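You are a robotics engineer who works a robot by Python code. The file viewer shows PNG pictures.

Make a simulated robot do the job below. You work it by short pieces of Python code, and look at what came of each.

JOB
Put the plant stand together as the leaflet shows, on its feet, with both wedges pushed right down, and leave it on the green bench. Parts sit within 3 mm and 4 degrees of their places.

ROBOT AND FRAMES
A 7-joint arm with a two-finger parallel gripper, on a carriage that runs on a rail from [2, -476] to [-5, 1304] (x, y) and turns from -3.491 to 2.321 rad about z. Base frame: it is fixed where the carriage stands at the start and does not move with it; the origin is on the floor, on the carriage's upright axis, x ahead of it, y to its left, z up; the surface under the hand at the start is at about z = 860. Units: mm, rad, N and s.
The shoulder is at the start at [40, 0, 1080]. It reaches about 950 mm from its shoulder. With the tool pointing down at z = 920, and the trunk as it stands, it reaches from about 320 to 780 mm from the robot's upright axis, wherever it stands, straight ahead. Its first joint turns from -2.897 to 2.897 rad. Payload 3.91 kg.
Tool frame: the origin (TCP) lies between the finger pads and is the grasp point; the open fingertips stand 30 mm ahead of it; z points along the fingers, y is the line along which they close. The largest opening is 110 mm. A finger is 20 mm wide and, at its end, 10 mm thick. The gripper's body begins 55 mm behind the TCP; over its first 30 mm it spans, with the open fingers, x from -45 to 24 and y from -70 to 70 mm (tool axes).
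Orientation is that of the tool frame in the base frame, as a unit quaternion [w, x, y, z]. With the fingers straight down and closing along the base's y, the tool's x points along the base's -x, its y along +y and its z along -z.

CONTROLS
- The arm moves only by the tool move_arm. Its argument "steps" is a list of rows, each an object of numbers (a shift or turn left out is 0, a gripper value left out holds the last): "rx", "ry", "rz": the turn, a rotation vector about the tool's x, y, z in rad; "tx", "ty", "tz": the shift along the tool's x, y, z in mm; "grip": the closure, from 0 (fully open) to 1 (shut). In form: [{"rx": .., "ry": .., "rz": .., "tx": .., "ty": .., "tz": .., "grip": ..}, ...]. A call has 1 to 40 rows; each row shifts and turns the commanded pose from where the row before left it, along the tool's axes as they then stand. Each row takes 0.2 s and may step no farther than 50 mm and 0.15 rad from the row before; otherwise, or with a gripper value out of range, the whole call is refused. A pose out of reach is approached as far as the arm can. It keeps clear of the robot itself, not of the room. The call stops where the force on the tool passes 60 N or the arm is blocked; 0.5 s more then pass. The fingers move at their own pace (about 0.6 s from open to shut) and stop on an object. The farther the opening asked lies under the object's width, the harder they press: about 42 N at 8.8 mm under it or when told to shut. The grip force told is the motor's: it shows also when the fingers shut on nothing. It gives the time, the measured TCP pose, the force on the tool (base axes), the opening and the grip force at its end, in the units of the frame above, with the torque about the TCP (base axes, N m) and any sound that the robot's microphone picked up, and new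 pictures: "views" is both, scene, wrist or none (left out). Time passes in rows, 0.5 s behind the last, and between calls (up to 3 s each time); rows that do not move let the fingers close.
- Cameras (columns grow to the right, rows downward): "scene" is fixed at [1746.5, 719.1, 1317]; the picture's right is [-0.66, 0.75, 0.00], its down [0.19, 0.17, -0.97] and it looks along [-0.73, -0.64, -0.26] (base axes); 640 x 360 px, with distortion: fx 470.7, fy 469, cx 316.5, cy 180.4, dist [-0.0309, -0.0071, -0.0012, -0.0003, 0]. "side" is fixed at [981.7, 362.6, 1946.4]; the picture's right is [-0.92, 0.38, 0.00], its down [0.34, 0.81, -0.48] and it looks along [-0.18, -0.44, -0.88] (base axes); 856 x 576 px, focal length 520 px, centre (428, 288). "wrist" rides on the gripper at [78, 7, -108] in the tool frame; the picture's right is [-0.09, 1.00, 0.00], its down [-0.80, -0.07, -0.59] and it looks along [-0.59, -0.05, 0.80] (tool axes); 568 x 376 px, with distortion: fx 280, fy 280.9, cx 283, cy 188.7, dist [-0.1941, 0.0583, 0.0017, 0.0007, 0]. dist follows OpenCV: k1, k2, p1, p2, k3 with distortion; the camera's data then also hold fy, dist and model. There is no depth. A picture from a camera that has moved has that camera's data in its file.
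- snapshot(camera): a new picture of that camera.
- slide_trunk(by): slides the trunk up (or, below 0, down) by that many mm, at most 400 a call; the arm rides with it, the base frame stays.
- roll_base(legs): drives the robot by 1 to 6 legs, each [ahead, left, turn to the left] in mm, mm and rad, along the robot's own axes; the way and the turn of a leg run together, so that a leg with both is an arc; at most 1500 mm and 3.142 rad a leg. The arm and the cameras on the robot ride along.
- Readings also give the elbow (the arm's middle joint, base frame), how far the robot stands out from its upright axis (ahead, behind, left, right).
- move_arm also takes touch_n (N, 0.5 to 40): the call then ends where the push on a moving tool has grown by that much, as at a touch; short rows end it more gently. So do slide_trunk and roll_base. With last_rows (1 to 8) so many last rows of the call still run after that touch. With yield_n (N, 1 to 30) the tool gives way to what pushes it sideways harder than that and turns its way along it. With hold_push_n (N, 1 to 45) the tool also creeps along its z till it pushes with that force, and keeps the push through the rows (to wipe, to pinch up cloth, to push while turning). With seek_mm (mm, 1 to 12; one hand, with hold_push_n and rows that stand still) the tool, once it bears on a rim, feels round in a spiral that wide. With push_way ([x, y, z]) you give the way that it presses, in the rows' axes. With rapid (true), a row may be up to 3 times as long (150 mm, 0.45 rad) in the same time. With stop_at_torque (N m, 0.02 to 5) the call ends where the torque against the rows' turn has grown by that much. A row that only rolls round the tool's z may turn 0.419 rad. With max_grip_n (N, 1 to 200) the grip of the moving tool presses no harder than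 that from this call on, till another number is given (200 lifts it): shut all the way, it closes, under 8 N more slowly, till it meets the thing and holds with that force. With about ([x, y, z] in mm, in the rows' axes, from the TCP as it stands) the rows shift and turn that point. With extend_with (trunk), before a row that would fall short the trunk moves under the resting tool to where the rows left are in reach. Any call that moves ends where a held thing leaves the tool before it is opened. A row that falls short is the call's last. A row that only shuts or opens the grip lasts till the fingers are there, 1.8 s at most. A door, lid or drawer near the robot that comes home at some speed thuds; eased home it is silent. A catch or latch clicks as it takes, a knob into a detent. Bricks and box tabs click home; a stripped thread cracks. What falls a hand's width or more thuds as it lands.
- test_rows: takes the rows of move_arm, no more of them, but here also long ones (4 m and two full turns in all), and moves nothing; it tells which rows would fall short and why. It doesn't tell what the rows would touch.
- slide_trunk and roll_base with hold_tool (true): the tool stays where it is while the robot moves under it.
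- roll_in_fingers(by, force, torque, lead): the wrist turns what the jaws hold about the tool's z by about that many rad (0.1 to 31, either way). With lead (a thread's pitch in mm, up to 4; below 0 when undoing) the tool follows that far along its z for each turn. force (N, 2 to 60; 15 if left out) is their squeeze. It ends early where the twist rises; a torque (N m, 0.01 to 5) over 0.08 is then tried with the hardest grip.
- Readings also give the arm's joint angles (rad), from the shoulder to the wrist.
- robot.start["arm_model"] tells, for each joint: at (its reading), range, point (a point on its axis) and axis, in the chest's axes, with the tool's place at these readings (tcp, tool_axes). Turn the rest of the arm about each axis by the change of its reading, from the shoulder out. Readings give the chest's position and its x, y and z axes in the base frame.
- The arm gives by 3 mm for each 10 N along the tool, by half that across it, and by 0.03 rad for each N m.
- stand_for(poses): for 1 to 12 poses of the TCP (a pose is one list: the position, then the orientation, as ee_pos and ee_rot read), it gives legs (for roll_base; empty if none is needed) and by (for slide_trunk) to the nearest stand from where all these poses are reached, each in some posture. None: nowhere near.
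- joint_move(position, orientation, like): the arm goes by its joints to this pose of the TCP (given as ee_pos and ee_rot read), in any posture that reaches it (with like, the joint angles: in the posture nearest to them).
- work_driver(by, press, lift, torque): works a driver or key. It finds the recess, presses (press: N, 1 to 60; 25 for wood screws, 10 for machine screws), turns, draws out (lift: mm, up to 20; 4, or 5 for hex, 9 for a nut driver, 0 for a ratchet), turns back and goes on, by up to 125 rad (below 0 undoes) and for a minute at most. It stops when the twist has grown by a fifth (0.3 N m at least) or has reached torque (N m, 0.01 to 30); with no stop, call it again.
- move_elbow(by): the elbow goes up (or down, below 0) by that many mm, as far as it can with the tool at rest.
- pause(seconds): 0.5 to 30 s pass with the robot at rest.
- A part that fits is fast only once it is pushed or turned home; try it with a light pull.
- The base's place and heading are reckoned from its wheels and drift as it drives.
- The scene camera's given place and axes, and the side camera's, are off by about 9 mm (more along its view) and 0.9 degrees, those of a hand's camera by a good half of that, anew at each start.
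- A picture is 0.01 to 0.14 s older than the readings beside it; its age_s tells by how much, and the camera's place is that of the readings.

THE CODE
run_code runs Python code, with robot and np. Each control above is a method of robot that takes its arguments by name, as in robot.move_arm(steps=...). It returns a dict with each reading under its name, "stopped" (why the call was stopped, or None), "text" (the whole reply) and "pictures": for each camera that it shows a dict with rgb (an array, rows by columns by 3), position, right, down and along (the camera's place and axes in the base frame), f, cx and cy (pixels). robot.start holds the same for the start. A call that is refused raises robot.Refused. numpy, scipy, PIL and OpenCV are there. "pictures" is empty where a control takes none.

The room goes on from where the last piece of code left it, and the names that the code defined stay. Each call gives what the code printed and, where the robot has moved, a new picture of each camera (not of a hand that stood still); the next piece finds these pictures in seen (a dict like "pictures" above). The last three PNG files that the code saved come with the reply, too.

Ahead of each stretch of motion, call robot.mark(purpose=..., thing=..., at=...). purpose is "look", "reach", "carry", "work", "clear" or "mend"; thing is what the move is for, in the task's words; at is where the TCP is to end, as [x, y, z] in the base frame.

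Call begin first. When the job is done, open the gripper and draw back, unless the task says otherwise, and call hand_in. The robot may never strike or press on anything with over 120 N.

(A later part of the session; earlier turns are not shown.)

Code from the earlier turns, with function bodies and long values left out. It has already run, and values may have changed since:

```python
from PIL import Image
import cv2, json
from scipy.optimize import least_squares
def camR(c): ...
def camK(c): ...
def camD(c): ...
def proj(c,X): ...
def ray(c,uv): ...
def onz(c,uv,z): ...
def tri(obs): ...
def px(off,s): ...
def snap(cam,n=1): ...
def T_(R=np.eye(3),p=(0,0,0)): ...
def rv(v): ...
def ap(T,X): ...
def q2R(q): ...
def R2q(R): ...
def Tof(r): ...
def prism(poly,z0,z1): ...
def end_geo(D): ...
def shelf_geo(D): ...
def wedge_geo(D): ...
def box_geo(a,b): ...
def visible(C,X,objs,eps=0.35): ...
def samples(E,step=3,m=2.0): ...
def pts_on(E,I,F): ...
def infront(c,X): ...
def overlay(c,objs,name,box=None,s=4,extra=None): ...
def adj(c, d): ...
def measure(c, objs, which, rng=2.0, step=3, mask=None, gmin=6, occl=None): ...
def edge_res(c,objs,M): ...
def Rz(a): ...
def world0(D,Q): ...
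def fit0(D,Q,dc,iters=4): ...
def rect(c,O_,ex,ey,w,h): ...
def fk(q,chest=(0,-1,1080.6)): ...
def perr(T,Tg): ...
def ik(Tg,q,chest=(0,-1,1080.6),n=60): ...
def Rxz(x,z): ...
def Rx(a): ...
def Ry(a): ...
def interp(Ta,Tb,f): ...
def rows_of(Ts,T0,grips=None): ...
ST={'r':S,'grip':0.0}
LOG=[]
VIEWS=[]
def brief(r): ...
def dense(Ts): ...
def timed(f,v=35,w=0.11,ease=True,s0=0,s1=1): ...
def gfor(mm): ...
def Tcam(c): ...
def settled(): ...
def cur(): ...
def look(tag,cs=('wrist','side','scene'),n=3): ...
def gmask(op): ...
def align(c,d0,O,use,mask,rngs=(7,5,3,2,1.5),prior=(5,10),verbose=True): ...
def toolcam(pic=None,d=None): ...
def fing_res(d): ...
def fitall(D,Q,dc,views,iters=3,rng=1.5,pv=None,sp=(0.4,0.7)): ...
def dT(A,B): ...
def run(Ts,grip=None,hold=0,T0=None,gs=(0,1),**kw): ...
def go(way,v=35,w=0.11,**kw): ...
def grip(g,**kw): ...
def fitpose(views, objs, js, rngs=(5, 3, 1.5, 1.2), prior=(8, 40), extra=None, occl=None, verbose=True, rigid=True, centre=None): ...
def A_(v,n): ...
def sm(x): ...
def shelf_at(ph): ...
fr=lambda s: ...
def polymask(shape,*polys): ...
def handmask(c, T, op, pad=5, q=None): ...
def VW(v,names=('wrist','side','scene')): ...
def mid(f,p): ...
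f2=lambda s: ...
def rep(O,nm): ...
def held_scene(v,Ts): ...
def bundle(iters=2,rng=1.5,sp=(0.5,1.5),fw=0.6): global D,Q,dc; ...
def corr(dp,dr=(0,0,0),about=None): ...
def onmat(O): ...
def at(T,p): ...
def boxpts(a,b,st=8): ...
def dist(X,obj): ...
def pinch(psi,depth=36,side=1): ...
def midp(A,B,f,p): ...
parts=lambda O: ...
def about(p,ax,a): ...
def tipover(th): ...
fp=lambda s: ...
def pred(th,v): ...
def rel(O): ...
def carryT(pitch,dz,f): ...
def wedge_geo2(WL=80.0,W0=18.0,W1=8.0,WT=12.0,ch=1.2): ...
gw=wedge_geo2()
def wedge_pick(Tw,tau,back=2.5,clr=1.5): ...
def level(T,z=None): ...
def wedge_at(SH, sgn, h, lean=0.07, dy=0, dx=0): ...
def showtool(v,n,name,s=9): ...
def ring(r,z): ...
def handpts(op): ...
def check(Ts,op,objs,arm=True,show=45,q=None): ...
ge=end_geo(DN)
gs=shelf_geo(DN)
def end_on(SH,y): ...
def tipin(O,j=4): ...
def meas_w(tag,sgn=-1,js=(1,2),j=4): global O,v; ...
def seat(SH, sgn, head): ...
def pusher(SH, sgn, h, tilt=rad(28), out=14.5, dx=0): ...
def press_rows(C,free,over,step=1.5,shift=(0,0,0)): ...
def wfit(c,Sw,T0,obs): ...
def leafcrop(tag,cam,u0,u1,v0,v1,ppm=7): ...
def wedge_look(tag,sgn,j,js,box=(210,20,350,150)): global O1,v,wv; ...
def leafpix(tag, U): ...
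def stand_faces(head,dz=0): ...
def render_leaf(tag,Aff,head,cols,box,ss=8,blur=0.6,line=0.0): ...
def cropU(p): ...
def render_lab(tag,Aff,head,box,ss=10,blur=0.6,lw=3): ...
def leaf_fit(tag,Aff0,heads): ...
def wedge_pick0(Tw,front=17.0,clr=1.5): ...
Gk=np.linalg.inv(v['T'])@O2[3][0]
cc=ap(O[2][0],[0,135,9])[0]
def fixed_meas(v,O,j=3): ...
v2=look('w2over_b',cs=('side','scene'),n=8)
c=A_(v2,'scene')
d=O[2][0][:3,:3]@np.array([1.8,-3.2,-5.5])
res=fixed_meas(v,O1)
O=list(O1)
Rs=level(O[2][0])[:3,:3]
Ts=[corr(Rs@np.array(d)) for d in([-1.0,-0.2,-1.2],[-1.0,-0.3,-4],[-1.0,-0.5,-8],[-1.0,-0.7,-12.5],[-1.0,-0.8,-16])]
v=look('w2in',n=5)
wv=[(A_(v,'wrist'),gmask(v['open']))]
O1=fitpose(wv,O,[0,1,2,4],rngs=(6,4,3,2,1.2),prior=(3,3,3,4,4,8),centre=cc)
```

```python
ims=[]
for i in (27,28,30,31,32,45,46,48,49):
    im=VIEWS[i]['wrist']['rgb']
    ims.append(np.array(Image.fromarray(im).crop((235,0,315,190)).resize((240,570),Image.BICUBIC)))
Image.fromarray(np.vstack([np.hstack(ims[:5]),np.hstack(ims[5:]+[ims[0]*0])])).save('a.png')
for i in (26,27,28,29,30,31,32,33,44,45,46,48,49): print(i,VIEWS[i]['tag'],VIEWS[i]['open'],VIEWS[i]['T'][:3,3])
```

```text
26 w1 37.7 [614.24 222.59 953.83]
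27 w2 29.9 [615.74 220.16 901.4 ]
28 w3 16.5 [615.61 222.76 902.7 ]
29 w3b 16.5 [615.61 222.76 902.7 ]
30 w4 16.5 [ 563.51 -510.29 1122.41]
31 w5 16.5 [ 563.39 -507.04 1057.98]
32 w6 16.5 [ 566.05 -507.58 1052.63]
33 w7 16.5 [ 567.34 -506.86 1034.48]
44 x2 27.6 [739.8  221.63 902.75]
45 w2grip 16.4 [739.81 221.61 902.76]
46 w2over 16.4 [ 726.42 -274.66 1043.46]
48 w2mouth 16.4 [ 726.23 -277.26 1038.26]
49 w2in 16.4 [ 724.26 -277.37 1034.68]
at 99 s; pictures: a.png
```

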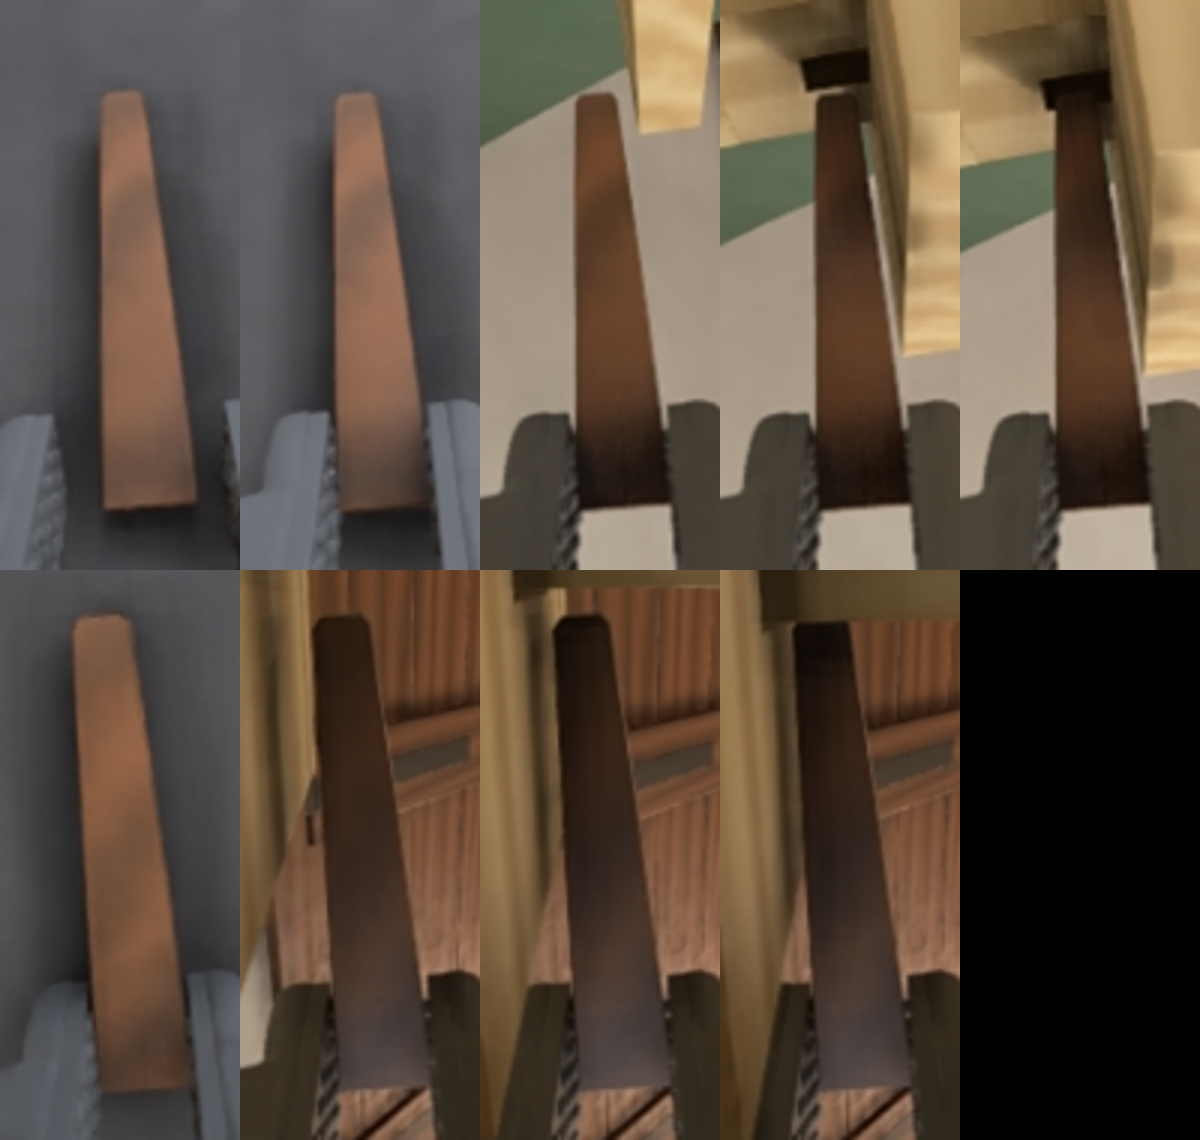

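```python
v3=look('w2in_b',cs=('side','scene'),n=20)
def img(c): return np.array(c.get('f32',c['rgb']),float)
np.set_printoptions(linewidth=220)
for i in (47,48,50):
    vv=VIEWS[i]; c=A_(vv,'scene'); I=img(c)
    sub=I[157:172,276:292]
    k=np.median((I[158:164,275:279,0]/I[158:164,275:279,1]))
    u=sub[...,0]-k*sub[...,1]
    print(vv['tag'],'k',k)
    print(np.round(u).astype(int))
    print(np.round(sub[8:13,:,1]).astype(int))
```

```text
w2over_b k 1.291485507246377
[[  0  -1  -1  -3   2   8  17  18  16  12   8   2  -1  -1  -1  -3]
 [  0  -1  -1  -2   2   9  18  19  17  12   9   1  -1  -1  -1  -4]
 [  0  -1  -1  -2   3   9  18  19  17  13   9   2  -2  -1  -3  -5]
 [  0  -1  -1  -2   3   9  18  20  17  12   9   2  -1  -1  -2  -5]
 [  0  -1  -1  -2   3   9  16  18  16  12   9   2  -1  -1  -2  -4]
 [  0  -1  -1  -3   2   7  15  17  15  11   8   2  -1  -1  -2  -4]
 [  1   0   0  -2   1   6  14  15  13  10   7   1  -2   0  -2  -4]
 [  0  -1   0  -2   0   4  12  12  11   8   6   2  -1   0  -2  -4]
 [ -1  -1   0  -1  -1   0   4   5   7   6   5   3   1   2  -3  -4]
 [  2   3   4   1  -1  -3   0   0   1   1   1   0  -3  -4  -4  -3]
 [-11 -12 -10 -10  -7   7   7   8   7  -3  -4  -6  -9  -9  -7  -5]
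 [-12 -13 -12 -10 -10  -7  -6  -5  -6  -8  -4  -5  -7  -7 -10 -11]
 [ -9 -10 -11  -9  -8  -7  -6  -5  -4  -5  -6  -7  -9  -8  -9 -12]
 [ -8 -15 -17 -14 -11 -11  -9  -9 -11 -15 -17 -17 -19 -18 -13 -12]
 [ -3 -12 -17 -15 -11  -9  -7  -6  -4  -5  -6  -7  -9 -10  -7  -4]]
[[ 82  80  74  73  68  64  49  47  38  40  41  48  55  57  77  88]
 [ 72  68  63  71  72  72  60  59  56  59  60  62  74  81  83  85]
 [122 124 118 116 100  46  41  41  49  84  87  92 101 103 100  92]
 [132 134 131 125 122 110 103 101 109 113  97  99 105 107 115 120]
 [131 134 133 127 125 123 120 118 116 116 114 113 119 120 123 135]]
w2mouth k 1.2893476892645208
[[  1  -1  -1   0   8  16  17  16  13   7   3   0  -1  -1  -3  -4]
 [  1  -1  -1   1   8  17  17  16  12   6   3   0  -1  -2  -3  -4]
 [  0  -1  -1   0   8  17  17  15  11   7   3  -1  -1  -2  -4  -5]
 [  0  -1  -1   2  10  16  17  16  11   7   3   0  -1  -3  -3  -4]
 [  1  -1  -2   2   9  16  18  16  12   8   3   0   0  -3  -3  -3]
 [  0  -1  -3   3   7  16  17  16  12   7   2   0   0  -3  -3  -4]
 [  1   0  -1   3   6  15  16  14  11   6   3   0  -1  -3  -3  -4]
 [  0  -1  -2   2   6  14  14  13  10   5   3   2   0  -2  -3  -5]
 [  1   0  -2   1   5  12  11  11   9   3   2   2   0  -1  -3  -4]
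 [  3   3   3   1   0   8  10  10   3   2   2   1  -2  -2  -2  -4]
 [-11 -12 -10 -11  -7  14  13  14   9  -2  -1  -3  -4  -5  -4  -4]
 [-12 -13 -12 -10 -12  -9  -7  -6  -8  -9  -2  -3  -5  -6  -7  -8]
 [ -9 -11 -10  -9  -9  -8  -7  -7  -6  -6  -7  -8  -9  -9  -8 -11]
 [ -8 -15 -17 -15 -12 -11 -10  -9 -10 -16 -18 -20 -21 -19 -14 -12]
 [ -3 -12 -17 -15 -11  -9  -7  -5  -3  -5  -6  -8  -9  -9  -8  -4]]
[[ 78  80  82  69  56  30  32  31  35  53  56  59  65  74  87  91]
 [ 70  68  66  73  68  33  24  27  54  58  59  60  71  76  79  89]
 [122 125 119 118  96  17  15  14  36  79  73  79  84  88  86  89]
 [132 136 132 125 126 112 104 103 114 117  86  89  92  98 105 111]
 [132 136 134 128 128 126 124 123 121 118 114 115 119 120 121 132]]
w2in_b k 1.2885932044035895
[[  1  -1  -3  -1   2  15  17  16  13   9   4   0  -1  -1  -3  -4]
 [  1  -1  -3   0   2  15  17  16  12   8   3   0   0  -1  -3  -4]
 [  0  -1  -3   1   2  14  16  15  12   8   3   0   0  -2  -4  -5]
 [  0  -1  -2   1   2  13  16  16  13   9   4   1   0  -3  -4  -4]
 [  1   0  -2   1   3  14  15  15  13   9   4   1   1  -3  -3  -3]
 [  0   0  -2   1   3  14  16  16  13   9   4   1   0  -3  -3  -4]
 [  0  -1  -2   1   3  15  16  16  13   9   4   0  -1  -3  -4  -4]
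 [  0  -1  -2   1   2  13  15  15  12   8   4   1   0  -3  -3  -5]
 [  0  -1  -1   2   3  13  13  14  12   7   4   2   0  -3  -4  -4]
 [  4   4   3   1   2  13  14  14  13   5   3   2  -1  -3  -3  -4]
 [-11 -13 -11 -10  -6  15  18  15  13  -5  -1  -3  -4  -5  -5  -3]
 [-12 -13 -13 -11 -10  -9  -7  -8 -10  -6  -1  -3  -5  -6  -8  -8]
 [ -9 -11 -12 -10  -8  -7  -6  -6  -7  -5  -6  -8  -8  -9  -8 -10]
 [ -6 -16 -18 -15 -12 -11  -9  -9 -11 -15 -18 -19 -19 -19 -14 -12]
 [  0 -12 -17 -15 -11 -10  -7  -5  -4  -4  -6  -7  -9 -10  -7  -4]]
[[ 79  78  77  64  62  34  37  36  35  41  47  55  65  79  87  91]
 [ 66  62  64  69  64  27  28  27  26  50  54  58  68  77  84  88]
 [122 127 122 115  98  25  14  26  32  94  74  78  84  88  89  88]
 [134 137 134 127 125 117 112 115 124 108  85  89  94  99 107 113]
 [130 137 137 131 124 124 120 120 123 115 111 115 117 119 121 131]]
at 99 s; pictures: none, as the robot has not moved
```

```python
def wedge_in_tool(i_mat,i_air,G0):
    out=[]
    for i in i_air:
        vv=VIEWS[i]; Ow=[(vv['T']@G0,gw)]
        for pr,nm in (((3,2,0.01,1,1,30),'z fixed'),((3,2,5,1,1,30),'z free')):
            # fit in wedge frame
            c=A_(vv,'wrist'); m=gmask(vv['open']); e=np.zeros(6)
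            mk=lambda p:[(vv['T']@T_(p=p[:3])@G0@T_(rv(p[3:]*1e-3)),gw)]
            for rg in (4,3,2,1.5):
                M=measure(c,mk(e),[0],rng=rg,mask=m,gmin=6,step=1.5)
                o=least_squares(lambda p:np.r_[edge_res(c,mk(p),M)/0.3,p/np.array(pr)],e,loss='soft_l1'); e=o.x
            print(i,nm,e,'n',len(M[0][0]),'edges',np.unique(M[0][0]),'rms',np.std(o.fun)*0.3)
            out.append(np.linalg.inv(vv['T'])@mk(e)[0][0])
    return out
Gs=wedge_in_tool(45,[45,46,48],Gk)
vv=VIEWS[46]; c=A_(vv,'wrist'); I=img(c)
print(np.round(I[10:22,268:272].mean(1)).astype(int).T)
print(np.round(I[167:179,280:288].mean(1)).astype(int).T)
W=vv['T']@Gk
for X in ([80,0,4.8],[80,0,-4.8],[78.8,0,6],[0,0,6],[0,0,-6]): print(X,proj(c,ap(W,[X])))
```

```text
45 z fixed [0.02 0.01 0.   0.   0.   0.07] n 40 edges [ 7 11] rms 0.11413878388301427
45 z free [0.01 0.   0.01 0.   0.   0.08] n 40 edges [ 7 11] rms 0.11319981159575698
46 z fixed [ 0.28  0.27  0.   -0.01 -0.    7.86] n 40 edges [ 7 11] rms 0.2756237921194135
46 z free [ 0.08  0.23  0.31 -0.02 -0.    7.76] n 40 edges [ 7 11] rms 0.2769486470751123
48 z fixed [ 0.32 -0.03  0.    0.    0.   -1.39] n 40 edges [ 7 11] rms 0.13728613791116465
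48 z free [ 0.16 -0.06  0.25  0.    0.   -1.36] n 40 edges [ 7 11] rms 0.13720164228933096
[[100 100 102 100  86  60  42  42  42  43  43  43]
 [ 63  63  66  67  59  39  24  26  27  27  28  28]
 [ 40  40  43  46  40  24  12  15  16  17  17  17]]
[[ 87  89  90  90  92 105 132 134 129 125 119 106]
 [ 74  75  75  75  75  84 104 102  96  93  88  78]
 [ 70  71  71  70  68  73  89  83  76  73  69  60]]
[80, 0, 4.8] [[268.12  13.09]]
[80, 0, -4.8] [[269.2  12.3]]
[78.8, 0, 6] [[268.26  16.16]]
[0, 0, 6] [[283.4  172.73]]
[0, 0, -6] [[283.45 161.58]]
at 99 s; pictures: none, as the robot has not moved
```

```python
def edge_row(I,col,r0,r1,gam=2.2):
    p=(I[r0:r1,col-1:col+2].mean(1)/255)**gam; p=p.sum(1)
    a,b=p[:2].mean(),p[-2:].mean(); f=(p-b)/(a-b)
    return r0-0.5+f.sum()
vv=VIEWS[30]; c=A_(vv,'wrist'); I=img(c)
print(np.round(I[26:38,272:276].mean(1)).astype(int).T); print(np.round(I[162:175,280:288].mean(1)).astype(int).T)
print('first', edge_row(I,274,27,36),edge_row(I,283,164,173), edge_row(I,274,27,36,1),edge_row(I,283,164,173,1))
I=img(A_(VIEWS[46],'wrist')); print('second',edge_row(I,269,11,19),edge_row(I,283,168,175),edge_row(I,269,11,19,1),edge_row(I,283,168,175,1))
print(np.round(VIEWS[28]['T'],3)); print(np.round(VIEWS[33]['T'],3))
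# first wedge on the mat
vv=VIEWS[28]; W0=T_(Rz(np.pi)[:3,:3] if Rz(np.pi).shape==(4,4) else Rz(np.pi),[608.0,222.5,877.1])
Oa=fitpose([(A_(vv,'wrist'),gmask(vv['open']))],[(W0,gw)],[0],rngs=(8,5,3,2,1.2),prior=(8,8,0.01,1,1,60))
G1=np.linalg.inv(vv['T'])@Oa[0][0]; print(np.round(G1,3))
c=A_(VIEWS[30],'wrist'); W=VIEWS[30]['T']@G1
for X in ([80,0,4.8],[80,0,-4.8],[78.8,0,6],[0,0,6],[0,0,-6]): print(X,proj(c,ap(W,[X])))
overlay(c,[(W,gw)],'a.png',(235,10,315,190),6)
```

```text
[[ 99 119 140 151 146 111  94  94  92  90  90  91]
 [105 119 135 140 130  88  65  64  62  61  61  62]
 [ 84 100 117 123 113  70  46  44  42  41  40  41]]
[[ 34  34  36  37  36  36  66 131 174 180 178 177 177]
 [ 23  24  25  25  24  24  52 115 158 166 165 165 165]
 [ 17  17  18  19  18  16  41 101 142 149 148 148 148]]
first 31.106317979328317 169.10968953442986 31.138987043580684 168.77151000928012
second 14.298131585502956 172.30978333087458 14.506611570247934 172.28180212014135
[[ -0.83  -0.    -0.55 615.61]
 [ -0.     1.    -0.   222.76]
 [  0.55  -0.    -0.83 902.7 ]
 [  0.     0.     0.     1.  ]]
[[  -0.42    0.56    0.71  567.34]
 [   0.36    0.82   -0.44 -506.86]
 [  -0.83    0.07   -0.55 1034.48]
 [   0.      0.      0.      1.  ]]
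fitpose [ 1.15  0.61 -0.    0.   -0.01  6.14] n [21] rms 0.14 sd [0.2  0.15 0.01 1.   1.   3.04]
[[ 0.83 -0.    0.55 -8.73]
 [-0.   -1.   -0.    0.4 ]
 [ 0.55 -0.   -0.83 24.91]
 [ 0.    0.    0.    1.  ]]
[80, 0, 4.8] [[273.29  30.65]]
[80, 0, -4.8] [[274.56  38.29]]
[78.8, 0, 6] [[273.26  31.53]]
[0, 0, 6] [[283.16 168.56]]
[0, 0, -6] [[284.12 168.96]]
at 99 s; pictures: a.png
```

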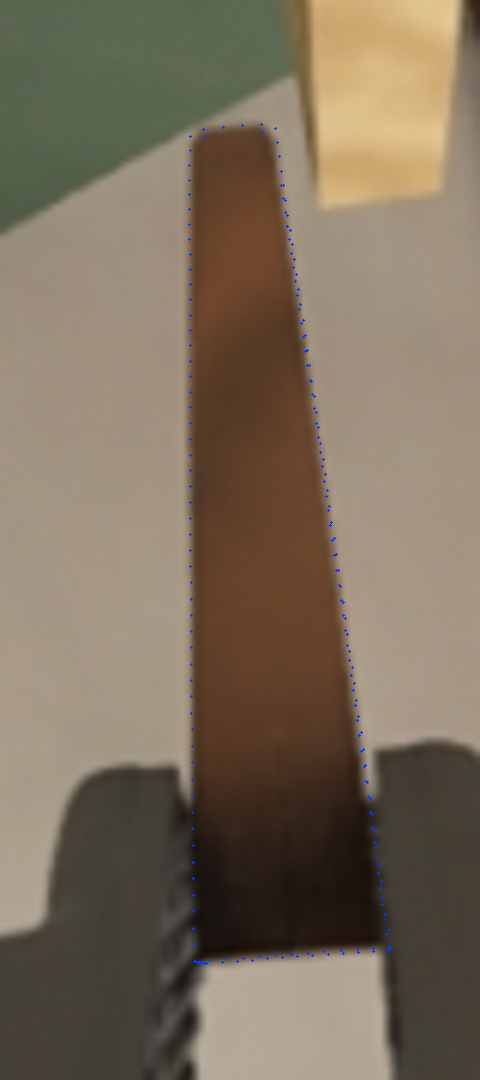

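```python
ims=[];ims2=[]
for i in (43,47,48,50):
    vv=VIEWS[i]
    if 'side' not in vv: continue
    I=img(A_(vv,'side'))[205:238,400:430]
    ims.append(cv2.resize(np.clip((I/255)**0.7*255,0,255).astype(np.uint8),None,fx=12,fy=12,interpolation=cv2.INTER_CUBIC))
    ims2.append(cv2.resize(np.clip((I/255)**0.7*255,0,255).astype(np.uint8),None,fx=12,fy=12,interpolation=cv2.INTER_NEAREST))
    I=img(A_(vv,'side')); print(vv['tag']); print(np.round(I[216:229,407:421,1]).astype(int))
Image.fromarray(np.vstack([np.hstack(ims),np.hstack(ims2)])).save('a.png')
```

```text
x1
[[106 107 106 100 105 112 114 115 116 111 105 104 102 102]
 [101 102 100  99 101 108 104 106 105 101  98 105  99  99]
 [100  98 102  96  98 104  99 102 101  96  94 104  97  96]
 [113 118 119 117 106  94  85  90  97  95  88  96  89  88]
 [120 122 116 116 110  82  64  67  65  67  67  78  90  87]
 [146 136 130 129 123  76  53  66  66  66  66  87  92 102]
 [150 138 131 130 122  78  43  37  36  38  60  87 104 106]
 [157 153 148 147  95  65  16  16  22  40 105 112 117 119]
 [165 158 155 153 108  72  49  49  19  49 131 117 123 129]
 [164 159 153 152 152 162 151 150  99 112 146 134 134 141]
 [173 168 162 158 159 156 155 160 170 170 151 146 150 157]
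 [176 170 163 156 158 156 156 158 174 174 154 153 158 165]
 [177 172 169 162 157 156 155 156 168 169 159 160 165 173]]
w2over_b
[[ 84  82  81  74  46  44  43  44  47  60  54  53  52  53]
 [ 79  80  76  74  50  48  48  46  49  62  54  51  54  56]
 [ 81  78  73  72  58  57  56  54  54  58  52  50  55  56]
 [ 93  92  87  84  62  57  56  57  57  52  49  48  49  50]
 [ 91  87  84  85  61  53  54  56  57  54  46  49  47  44]
 [103  99  94  89  68  41  40  47  52  48  48  57  60  64]
 [116 103  95  95  81  33  33  35  37  34  38  58  63  66]
 [130 124 118 122  54   9  22  12   6  19  65  66  74  76]
 [135 128 126 128  81  45  35  36  10  29  78  66  73  76]
 [134 128 125 127 130 132 116 115  74  80  90  80  79  81]
 [140 134 130 128 125 118 115 116 128 126  97  91  89  92]
 [143 137 132 127 124 120 119 119 132 131 102  99  96  99]
 [149 144 139 132 123 120 118 117 128 126 109 107 103 105]]
w2mouth
[[ 84  79  78  53  45  44  46  47  41  43  51  52  53  56]
 [ 75  75  73  56  51  50  50  49  38  41  53  49  54  54]
 [ 80  74  75  64  56  56  57  58  44  37  50  49  54  55]
 [ 96  95  92  78  54  55  57  59  48  33  49  51  48  49]
 [ 96  91  88  82  49  50  51  50  46  30  37  44  45  42]
 [109 103  98  84  45  34  37  43  37  38  42  47  49  52]
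 [125 109 100 100  83  42  31  33  35  36  40  48  54  56]
 [133 127 120 122  62  32  22  12  16  27  58  58  65  66]
 [138 131 129 131  87  50  36  38  16  29  69  59  64  66]
 [139 131 128 130 132 134 120 121  77  86  83  72  71  72]
 [146 140 136 132 130 124 121 123 132 128  91  85  83  84]
 [149 143 138 132 129 125 124 123 135 134  95  95  92  93]
 [154 148 142 136 127 124 122 120 129 129 108 107  99 100]]
w2in_b
[[ 85  83  80  77  47  47  48  49  50  62  46  38  40  43]
 [ 80  77  74  77  46  44  44  43  45  63  43  35  40  38]
 [ 80  77  78  74  51  49  48  46  48  61  42  35  42  43]
 [ 94  90  86  83  62  54  53  53  52  54  38  38  39  40]
 [ 93  87  82  84  59  49  51  52  53  53  34  37  37  40]
 [105  99  94  95  71  43  40  47  50  45  34  42  49  49]
 [117 104  95 102  78  36  33  38  38  35  39  47  50  52]
 [130 124 119 119  67  24  25  24  24  33  67  54  60  63]
 [136 129 128 124  81  47  36  37  13  27  64  57  65  67]
 [137 130 127 127 127 136 122 120  78  88 100  74  70  70]
 [146 140 135 132 129 125 123 126 139 132  98  89  83  81]
 [149 143 138 133 130 126 126 126 138 138 103 102  94  93]
 [155 149 143 135 128 126 124 123 133 133 116 115 103  97]]
at 99 s; pictures: a.png
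```

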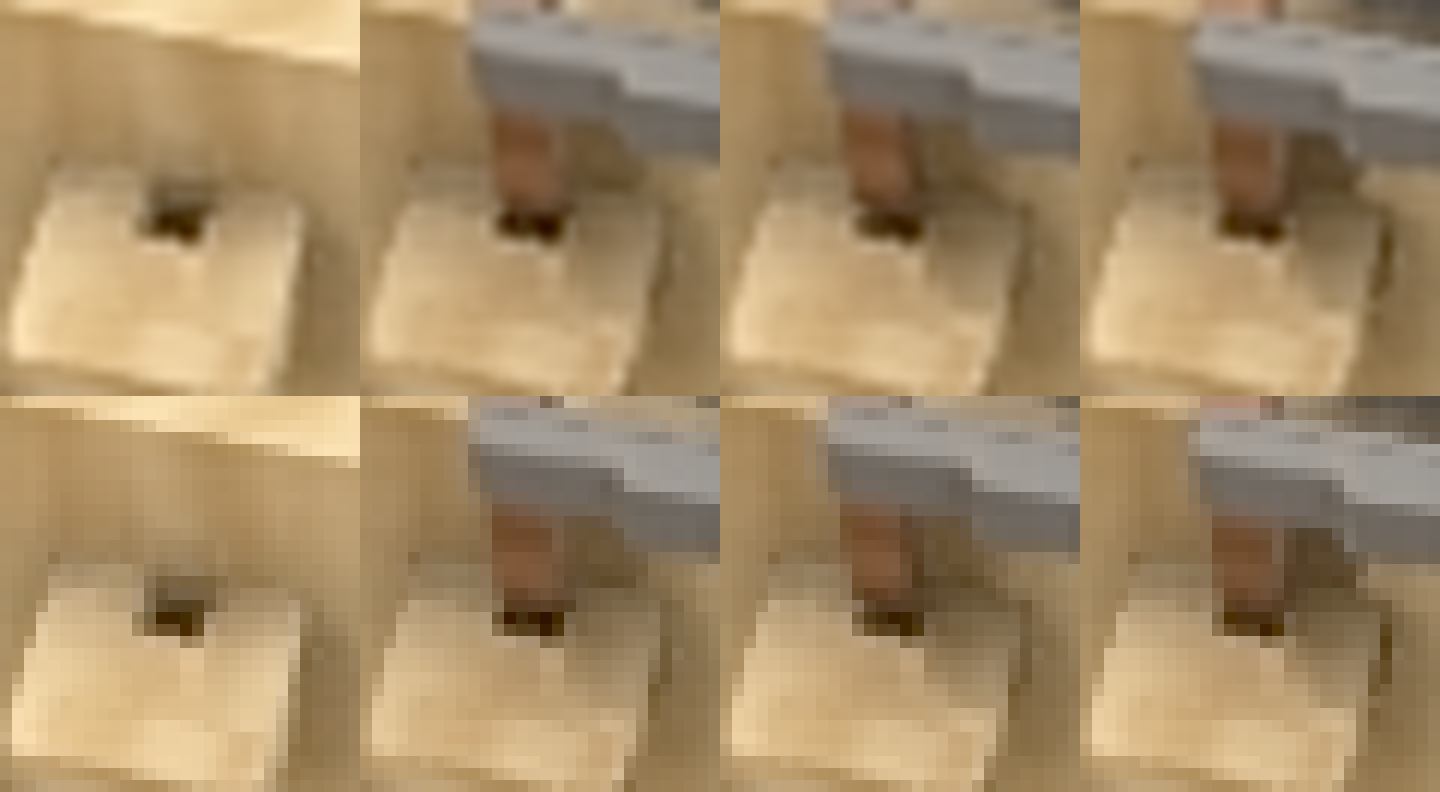

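```python
s=robot.snapshot(camera='side'); print([k for k in s.keys()]); print(s['text'][:600])
for l in LOG[-8:]: print(l.get('t'),l.get('ft_force'),l.get('wrist_torque'),[ (k,l[k]) for k in l if 'mean' in k])
```

```text
['stopped', 'text', 'taken', 'pictures']
taken
86.1 [1.5, 1.8, -0.7] [0.15, -0.04, -0.03] []
86.7 [0.3, 0.0, 0.3] [-0.01, 0.01, 0.0] [('mean force', [0.65, 0.65, 0.09])]
90.4 [0.4, -0.4, 0.8] [0.0, 0.0, 0.0] []
91.9 [0.5, 0.0, -0.7] [-0.05, 0.02, -0.01] [('mean force', [0.13, -0.23, 0.07])]
92.5 [0.4, -0.4, -0.3] [0.02, 0.0, 0.04] [('mean force', [-0.06, 0.0, -0.16])]
96.9 [-0.7, -0.4, 0.0] [-0.03, -0.01, -0.01] []
97.6 [-0.9, 0.1, -0.4] [-0.03, -0.01, 0.0] []
99.0 [-0.2, -0.3, 0.0] [0.0, -0.05, 0.02] []
at 99 s; pictures: none, as the robot has not moved
```

```python
O=list(O1); Rs=level(O[2][0])[:3,:3]
r=run([corr([0,0,-1.75]),corr([0,0,-3.5])],hold=5)
print('in shelf axes',Rs.T@np.array(r['mean force']),Rs.T@np.array(r['wrist_torque']))
v=look('w2press',n=5); O[3]=(v['T']@Gk,gw)
wv=[(A_(v,'wrist'),gmask(v['open']))]
O1=fitpose(wv,O,[0,1,2,4],rngs=(6,4,3,2,1.2),prior=(3,3,3,4,4,8),centre=cc); print(tipin(O1,3))
overlay(A_(v,'wrist'),O1,'a.png',(100,0,380,240),4)
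```

```text
t 100.4 pos [ 724.4 -278.8 1034.4] x [-0.033, -0.067, -0.997] z [0.825, -0.565, 0.011] F [-0.8, 0.6, 7.6] M [-0.1, -0.15, 0.0] open 16.4 41.7 
  q [-0.504, 1.501, -1.377, 1.707, 0.265, -0.621, 1.131] elbow [391.0, 151.3, 1103.7] chest [-0.7, -0.0, 1081.6] stopped None
  | mean force: [-0.66, 0.82, 8.0]
  | joints allow a turn about the tool's z of: [5.061, -5.236]
  rows 7 settled [ 725.24 -277.95 1033.97] minus target [ 0.99 -0.58  2.79 -5.69 -8.39  0.82]
in shelf axes [-1.01  0.3   8.  ] [ 0.   -0.18  0.  ]
fitpose [ 1.   -0.64 -0.26 -1.01  1.1  -0.65] n [67] rms 0.25 sd [0.11 0.12 0.1  2.21 1.52 1.37]
(array([ -0.37, 134.03,   8.26,  -1.6 , 139.98,  88.03]), [0.015, -0.074, -0.997], [-1.0, -0.002, -0.015])
at 100 s; pictures: scene, wrist, side, a.png
```

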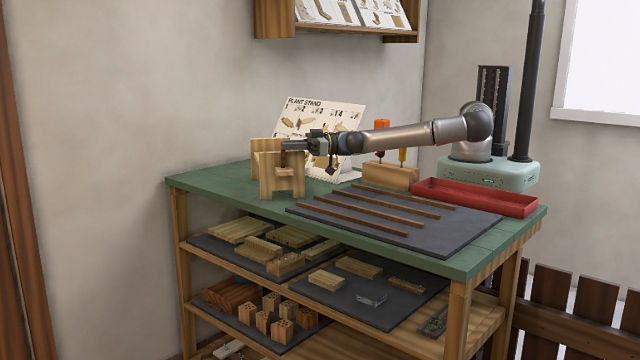

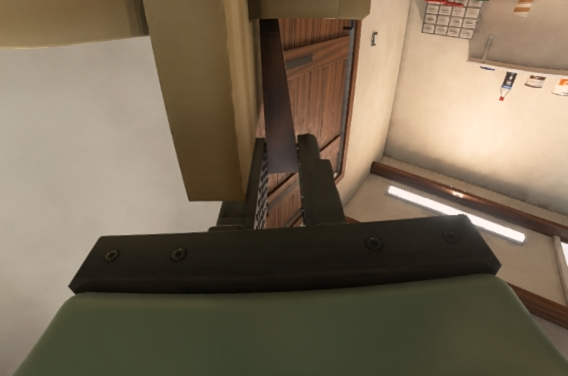

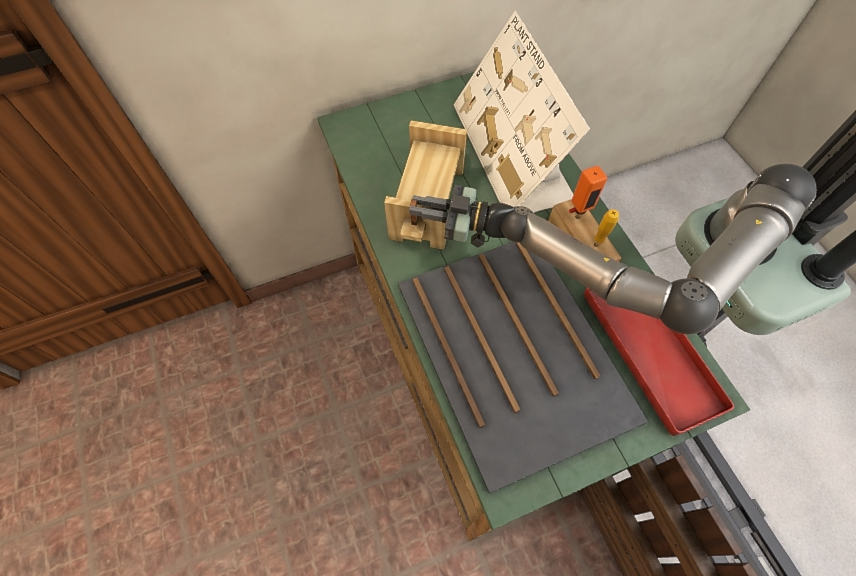

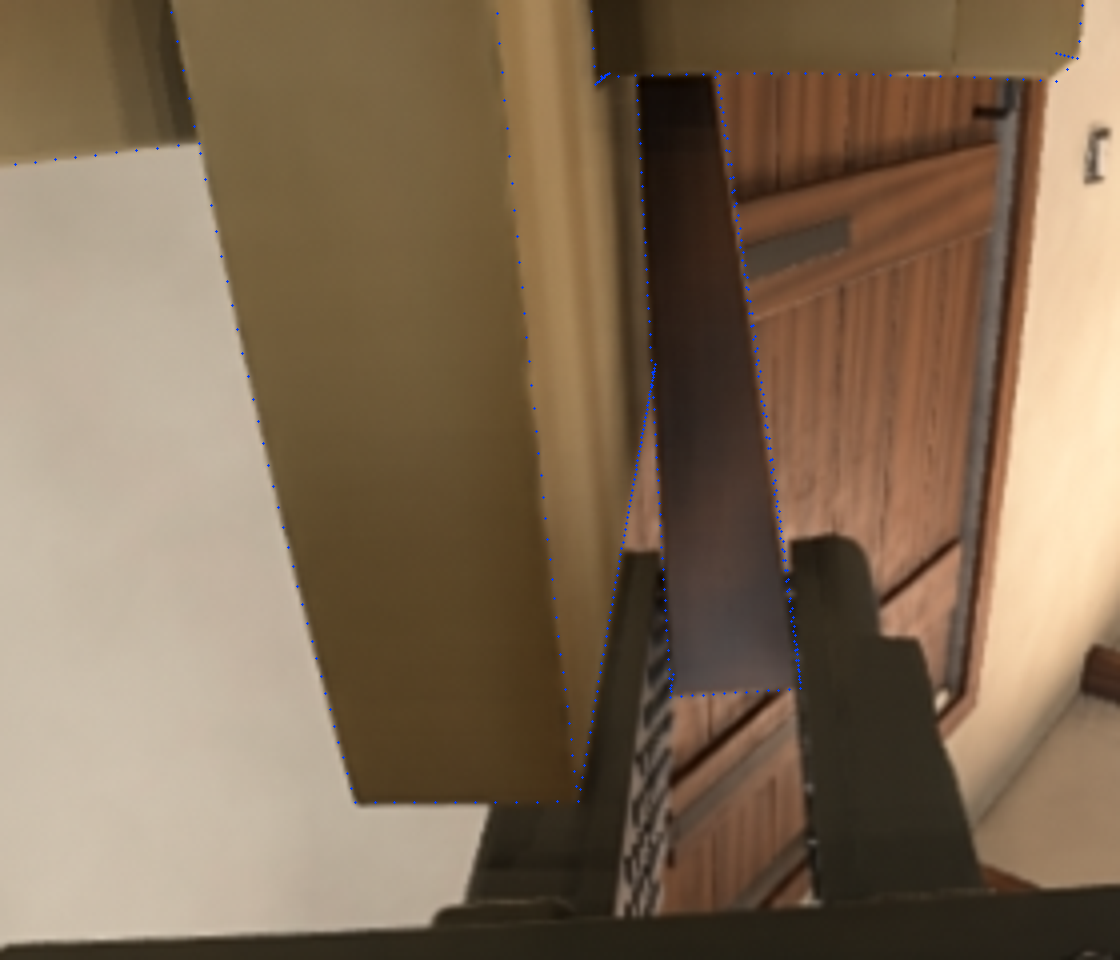

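```python
Fs=[];Ms=[]
for k in range(3):
    r=robot.pause(seconds=0.6); Fs.append(Rs.T@np.array(r['mean force'])); Ms.append(Rs.T@np.array(r['wrist_torque'])); print(Fs[-1],np.round(Ms[-1],3).tolist())
Fm=np.mean(Fs,0); Mm=np.mean(Ms,0); print('contact ahead of TCP',(-71*Fm[0]-1000*Mm[1])/Fm[2])
```

```text
[-0.4   0.09  7.54] [-0.036, -0.231, 0.0]
[-0.83  0.4   7.4 ] [0.016, -0.183, 0.0]
[-0.58 -0.02  7.86] [-0.022, -0.197, 0.02]
contact ahead of TCP 32.43179171674192
at 102 s; pictures: scene, wrist, side
```

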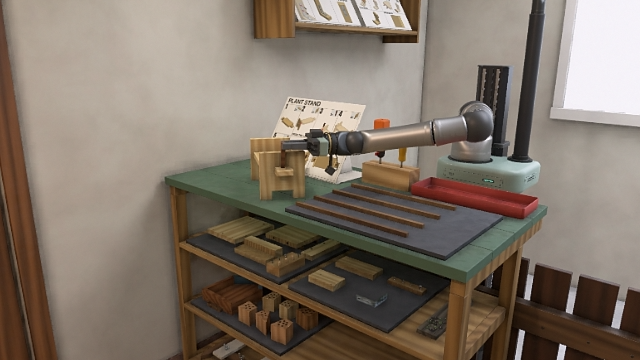

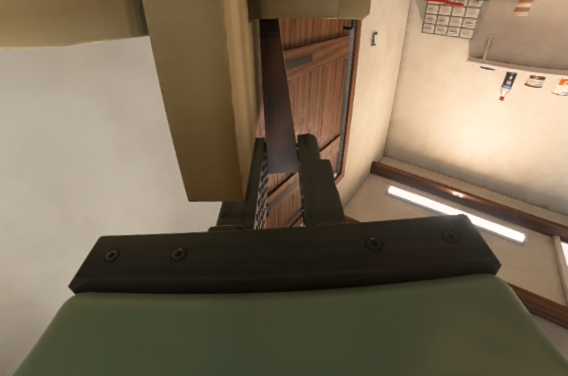

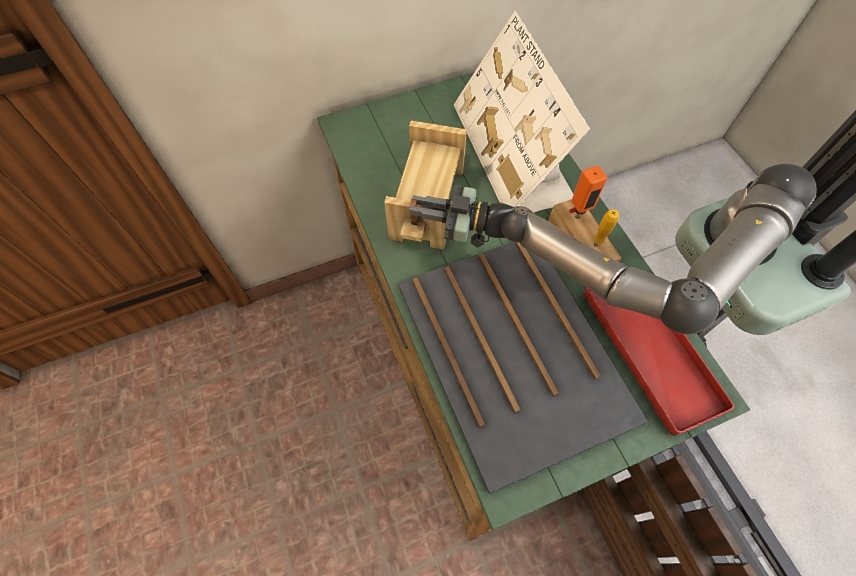

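```python
r=run([corr(Rs@np.array([-0.6,0,3.0])),corr(Rs@np.array([-1.6,0.2,3.6]))])
Ts=[corr(Rs@np.array(d)) for d in([0,0,-2],[0,-0.1,-5],[0,-0.2,-9],[0,-0.3,-13])]
r=run(Ts,hold=2,touch_n=5)
v=look('w2in2',n=5); O[3]=(v['T']@Gk,gw)
wv=[(A_(v,'wrist'),gmask(v['open']))]
O1=fitpose(wv,O,[0,1,2,4],rngs=(6,4,3,2,1.2),prior=(3,3,3,4,4,8),centre=cc); print(tipin(O1,3))
overlay(A_(v,'wrist'),O1,'a.png',(100,0,380,240),4)
check([v['T']],24,{n:o for n,o in parts(O1).items() if n!='w1'},arm=False)
```

```text
t 102.7 pos [ 724.9 -278.8 1034.6] x [-0.036, -0.063, -0.997] z [0.823, -0.567, 0.006] F [0.3, -0.1, 2.5] M [-0.08, -0.08, 0.03] open 16.4 42.1 
  q [-0.504, 1.496, -1.375, 1.707, 0.258, -0.62, 1.131] elbow [391.0, 150.7, 1104.2] chest [-0.3, -0.2, 1081.5] stopped None
  | joints allow a turn about the tool's z of: [5.061, -5.236]
  rows 2 settled [ 724.88 -278.69 1034.61] minus target [ 1.83 -2.39 -0.18 -3.94 -3.16 -0.37]
t 103.8 pos [ 723.1 -278.3 1034.3] x [-0.039, -0.06, -0.997] z [0.823, -0.568, 0.002] F [-0.7, 0.9, 2.2] M [-0.01, -0.09, 0.04] open 16.4 42.1 
  q [-0.504, 1.485, -1.368, 1.712, 0.25, -0.621, 1.127] elbow [390.5, 151.2, 1107.3] chest [-0.3, -0.1, 1081.5] stopped stopped in row 3: the force on the tool changed by as much as was asked; the commanded pose now lies on the row's line, as far along as the tool got
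  | joints allow a turn about the tool's z of: [5.061, -5.236]
  | stopped in row 3: the force on the tool changed by as much as was asked; the commanded pose now lies on the row's line, as far along as the tool got
  rows 6 settled [ 724.92 -278.57 1034.77] minus target [ 2.04 -2.02 12.98 -0.26  2.65  0.94]
fitpose [ 1.18 -1.16  0.24  0.98  3.2   0.75] n [63] rms 0.24 sd [0.11 0.13 0.12 2.5  1.71 1.57]
(array([ -1.6 , 133.55,   8.23,  -2.08, 139.67,  87.99]), [0.006, -0.077, -0.997], [-1.0, -0.001, -0.006])
{'fingers-A': (14.3, 0), 'body-A': (13.2, 0)} of 1 reach 0 q [-0.5   1.49 -1.37  1.71  0.25 -0.62  1.13]
at 104 s; pictures: scene, wrist, side, a.png
```

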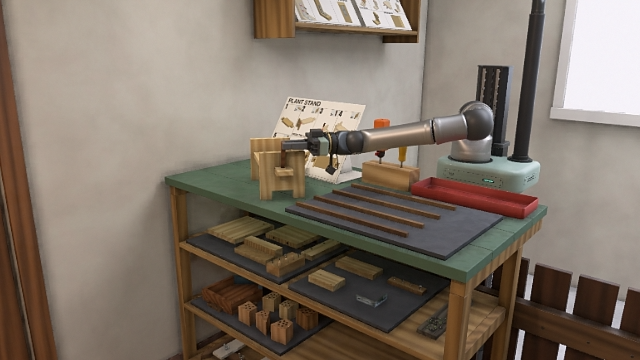

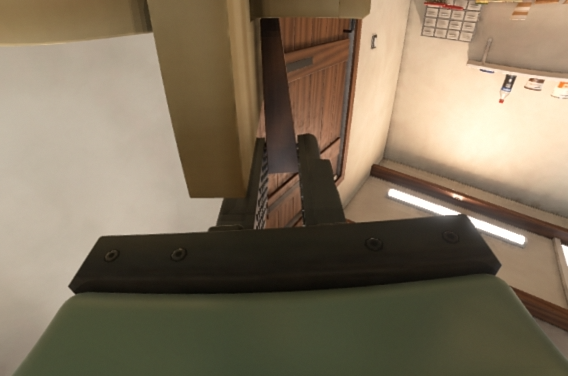

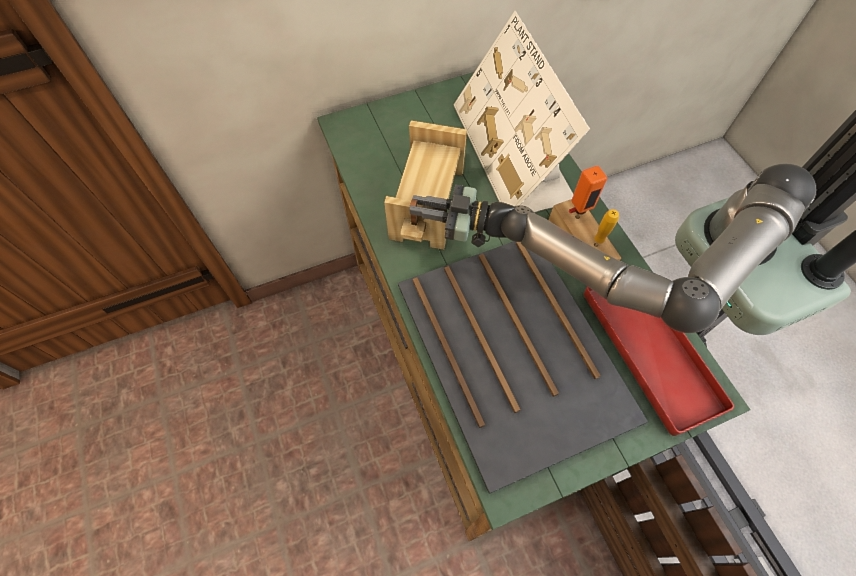

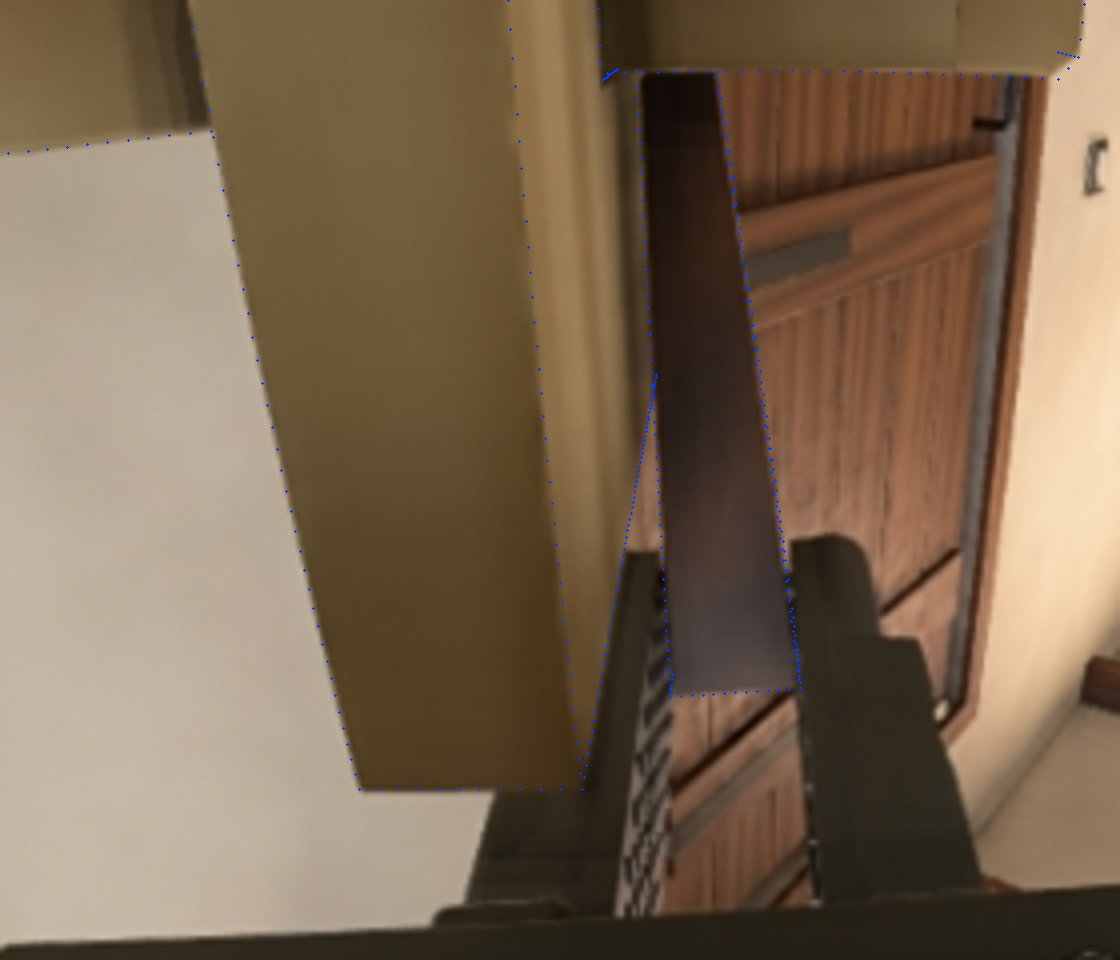

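```python
O=list(O1)
for i in (31,32,33):
    vv=VIEWS[i]; Ot=[O[1],O[2],(vv['T']@G1,gw)]
    c1=ap(O[2][0],[0,-135,9])[0]; wv_=[(A_(vv,'wrist'),gmask(vv['open']))]
    Ot=fitpose(wv_,Ot,[0,1],rngs=(10,7,5,3,2,1.2),prior=(5,5,5,6,6,10),centre=c1,verbose=False)
    for js in([0,1],[0],[1]):
        Ou=fitpose(wv_,Ot,js,rngs=(2,1.2),prior=(3,3,3,4,4,8),centre=c1,verbose=False)
        Dl=Ou[js[0]][0]@np.linalg.inv(Ot[js[0]][0]); T=np.linalg.inv(Dl@Ot[1][0])@Ot[2][0]
        print(i,js,ap(T,[[80,0,0]])[0])
    if i==33: overlay(A_(vv,'wrist'),Ot,'b.png',(180,0,400,200),5)
# present view with other thickness / single parts
wv=[(A_(v,'wrist'),gmask(v['open']))]
for js in([0,2],[0],[2]):
    Ou=fitpose(wv,O,js,rngs=(2,1.2),prior=(3,3,3,4,4,8),centre=cc)
    Dl=Ou[js[0]][0]@np.linalg.inv(O[js[0]][0]); T=np.linalg.inv(Dl@O[2][0])@O[3][0]; print('now',js,ap(T,[[80,0,0]])[0])
print(np.unique(np.round(ge[0].reshape(-1,3)[:,2],2)),np.unique(np.round(gs[0].reshape(-1,3)[:,0],2)),np.unique(np.round(gs[0].reshape(-1,3)[:,1],2)),np.unique(np.round(gs[0].reshape(-1,3)[:,2],2)))
I=A_(v,'wrist')['rgb']; Image.fromarray(I).crop((140,0,380,60)).resize((1440,360),Image.BICUBIC).save('a.png')
Image.fromarray(I).crop((170,160,270,215)).resize((1200,660),Image.BICUBIC).save('c.png')
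```

```text
31 [0, 1] [  -3.73 -135.61   18.46]
31 [0] [  -4.74 -135.46   18.29]
31 [1] [  -2.4  -135.92   17.86]
32 [0, 1] [  -1.52 -135.14   12.71]
32 [0] [  -2.55 -134.93   12.46]
32 [1] [  -0.08 -135.52   12.07]
33 [0, 1] [  -0.69 -134.63   -5.21]
33 [0] [  -1.58 -134.26   -5.42]
33 [1] [  -1.   -134.57   -4.98]
fitpose [ 0.    0.02 -0.04  0.98  0.7   0.26] n [64] rms 0.24 sd [0.11 0.12 0.11 2.41 1.65 1.49]
now [0, 2] [ -1.59 133.53   8.27]
fitpose [ 0.21 -0.36  0.6  -1.17 -1.66 -0.74] n [41] rms 0.13 sd [0.12 0.16 0.22 2.96 2.32 1.4 ]
now [0] [ -1.97 133.71   7.62]
fitpose [ 3.66 -1.12  0.23 -5.06  1.5  -0.44] n [23] rms 0.25 sd [2.17 0.76 0.27 5.01 2.35 7.99]
now [2] [ -5.25 132.39   7.98]
[-8.95  8.95] [-59.95 -25.   -22.7   -6.55   6.55  22.7   25.    59.95] [-172.  -169.7 -142.1 -125.2 -110.   110.   125.2  142.1  169.7  172. ] [-8.95 -6.95  6.95  8.95]
at 104 s; pictures: b.png, a.png, c.png
```

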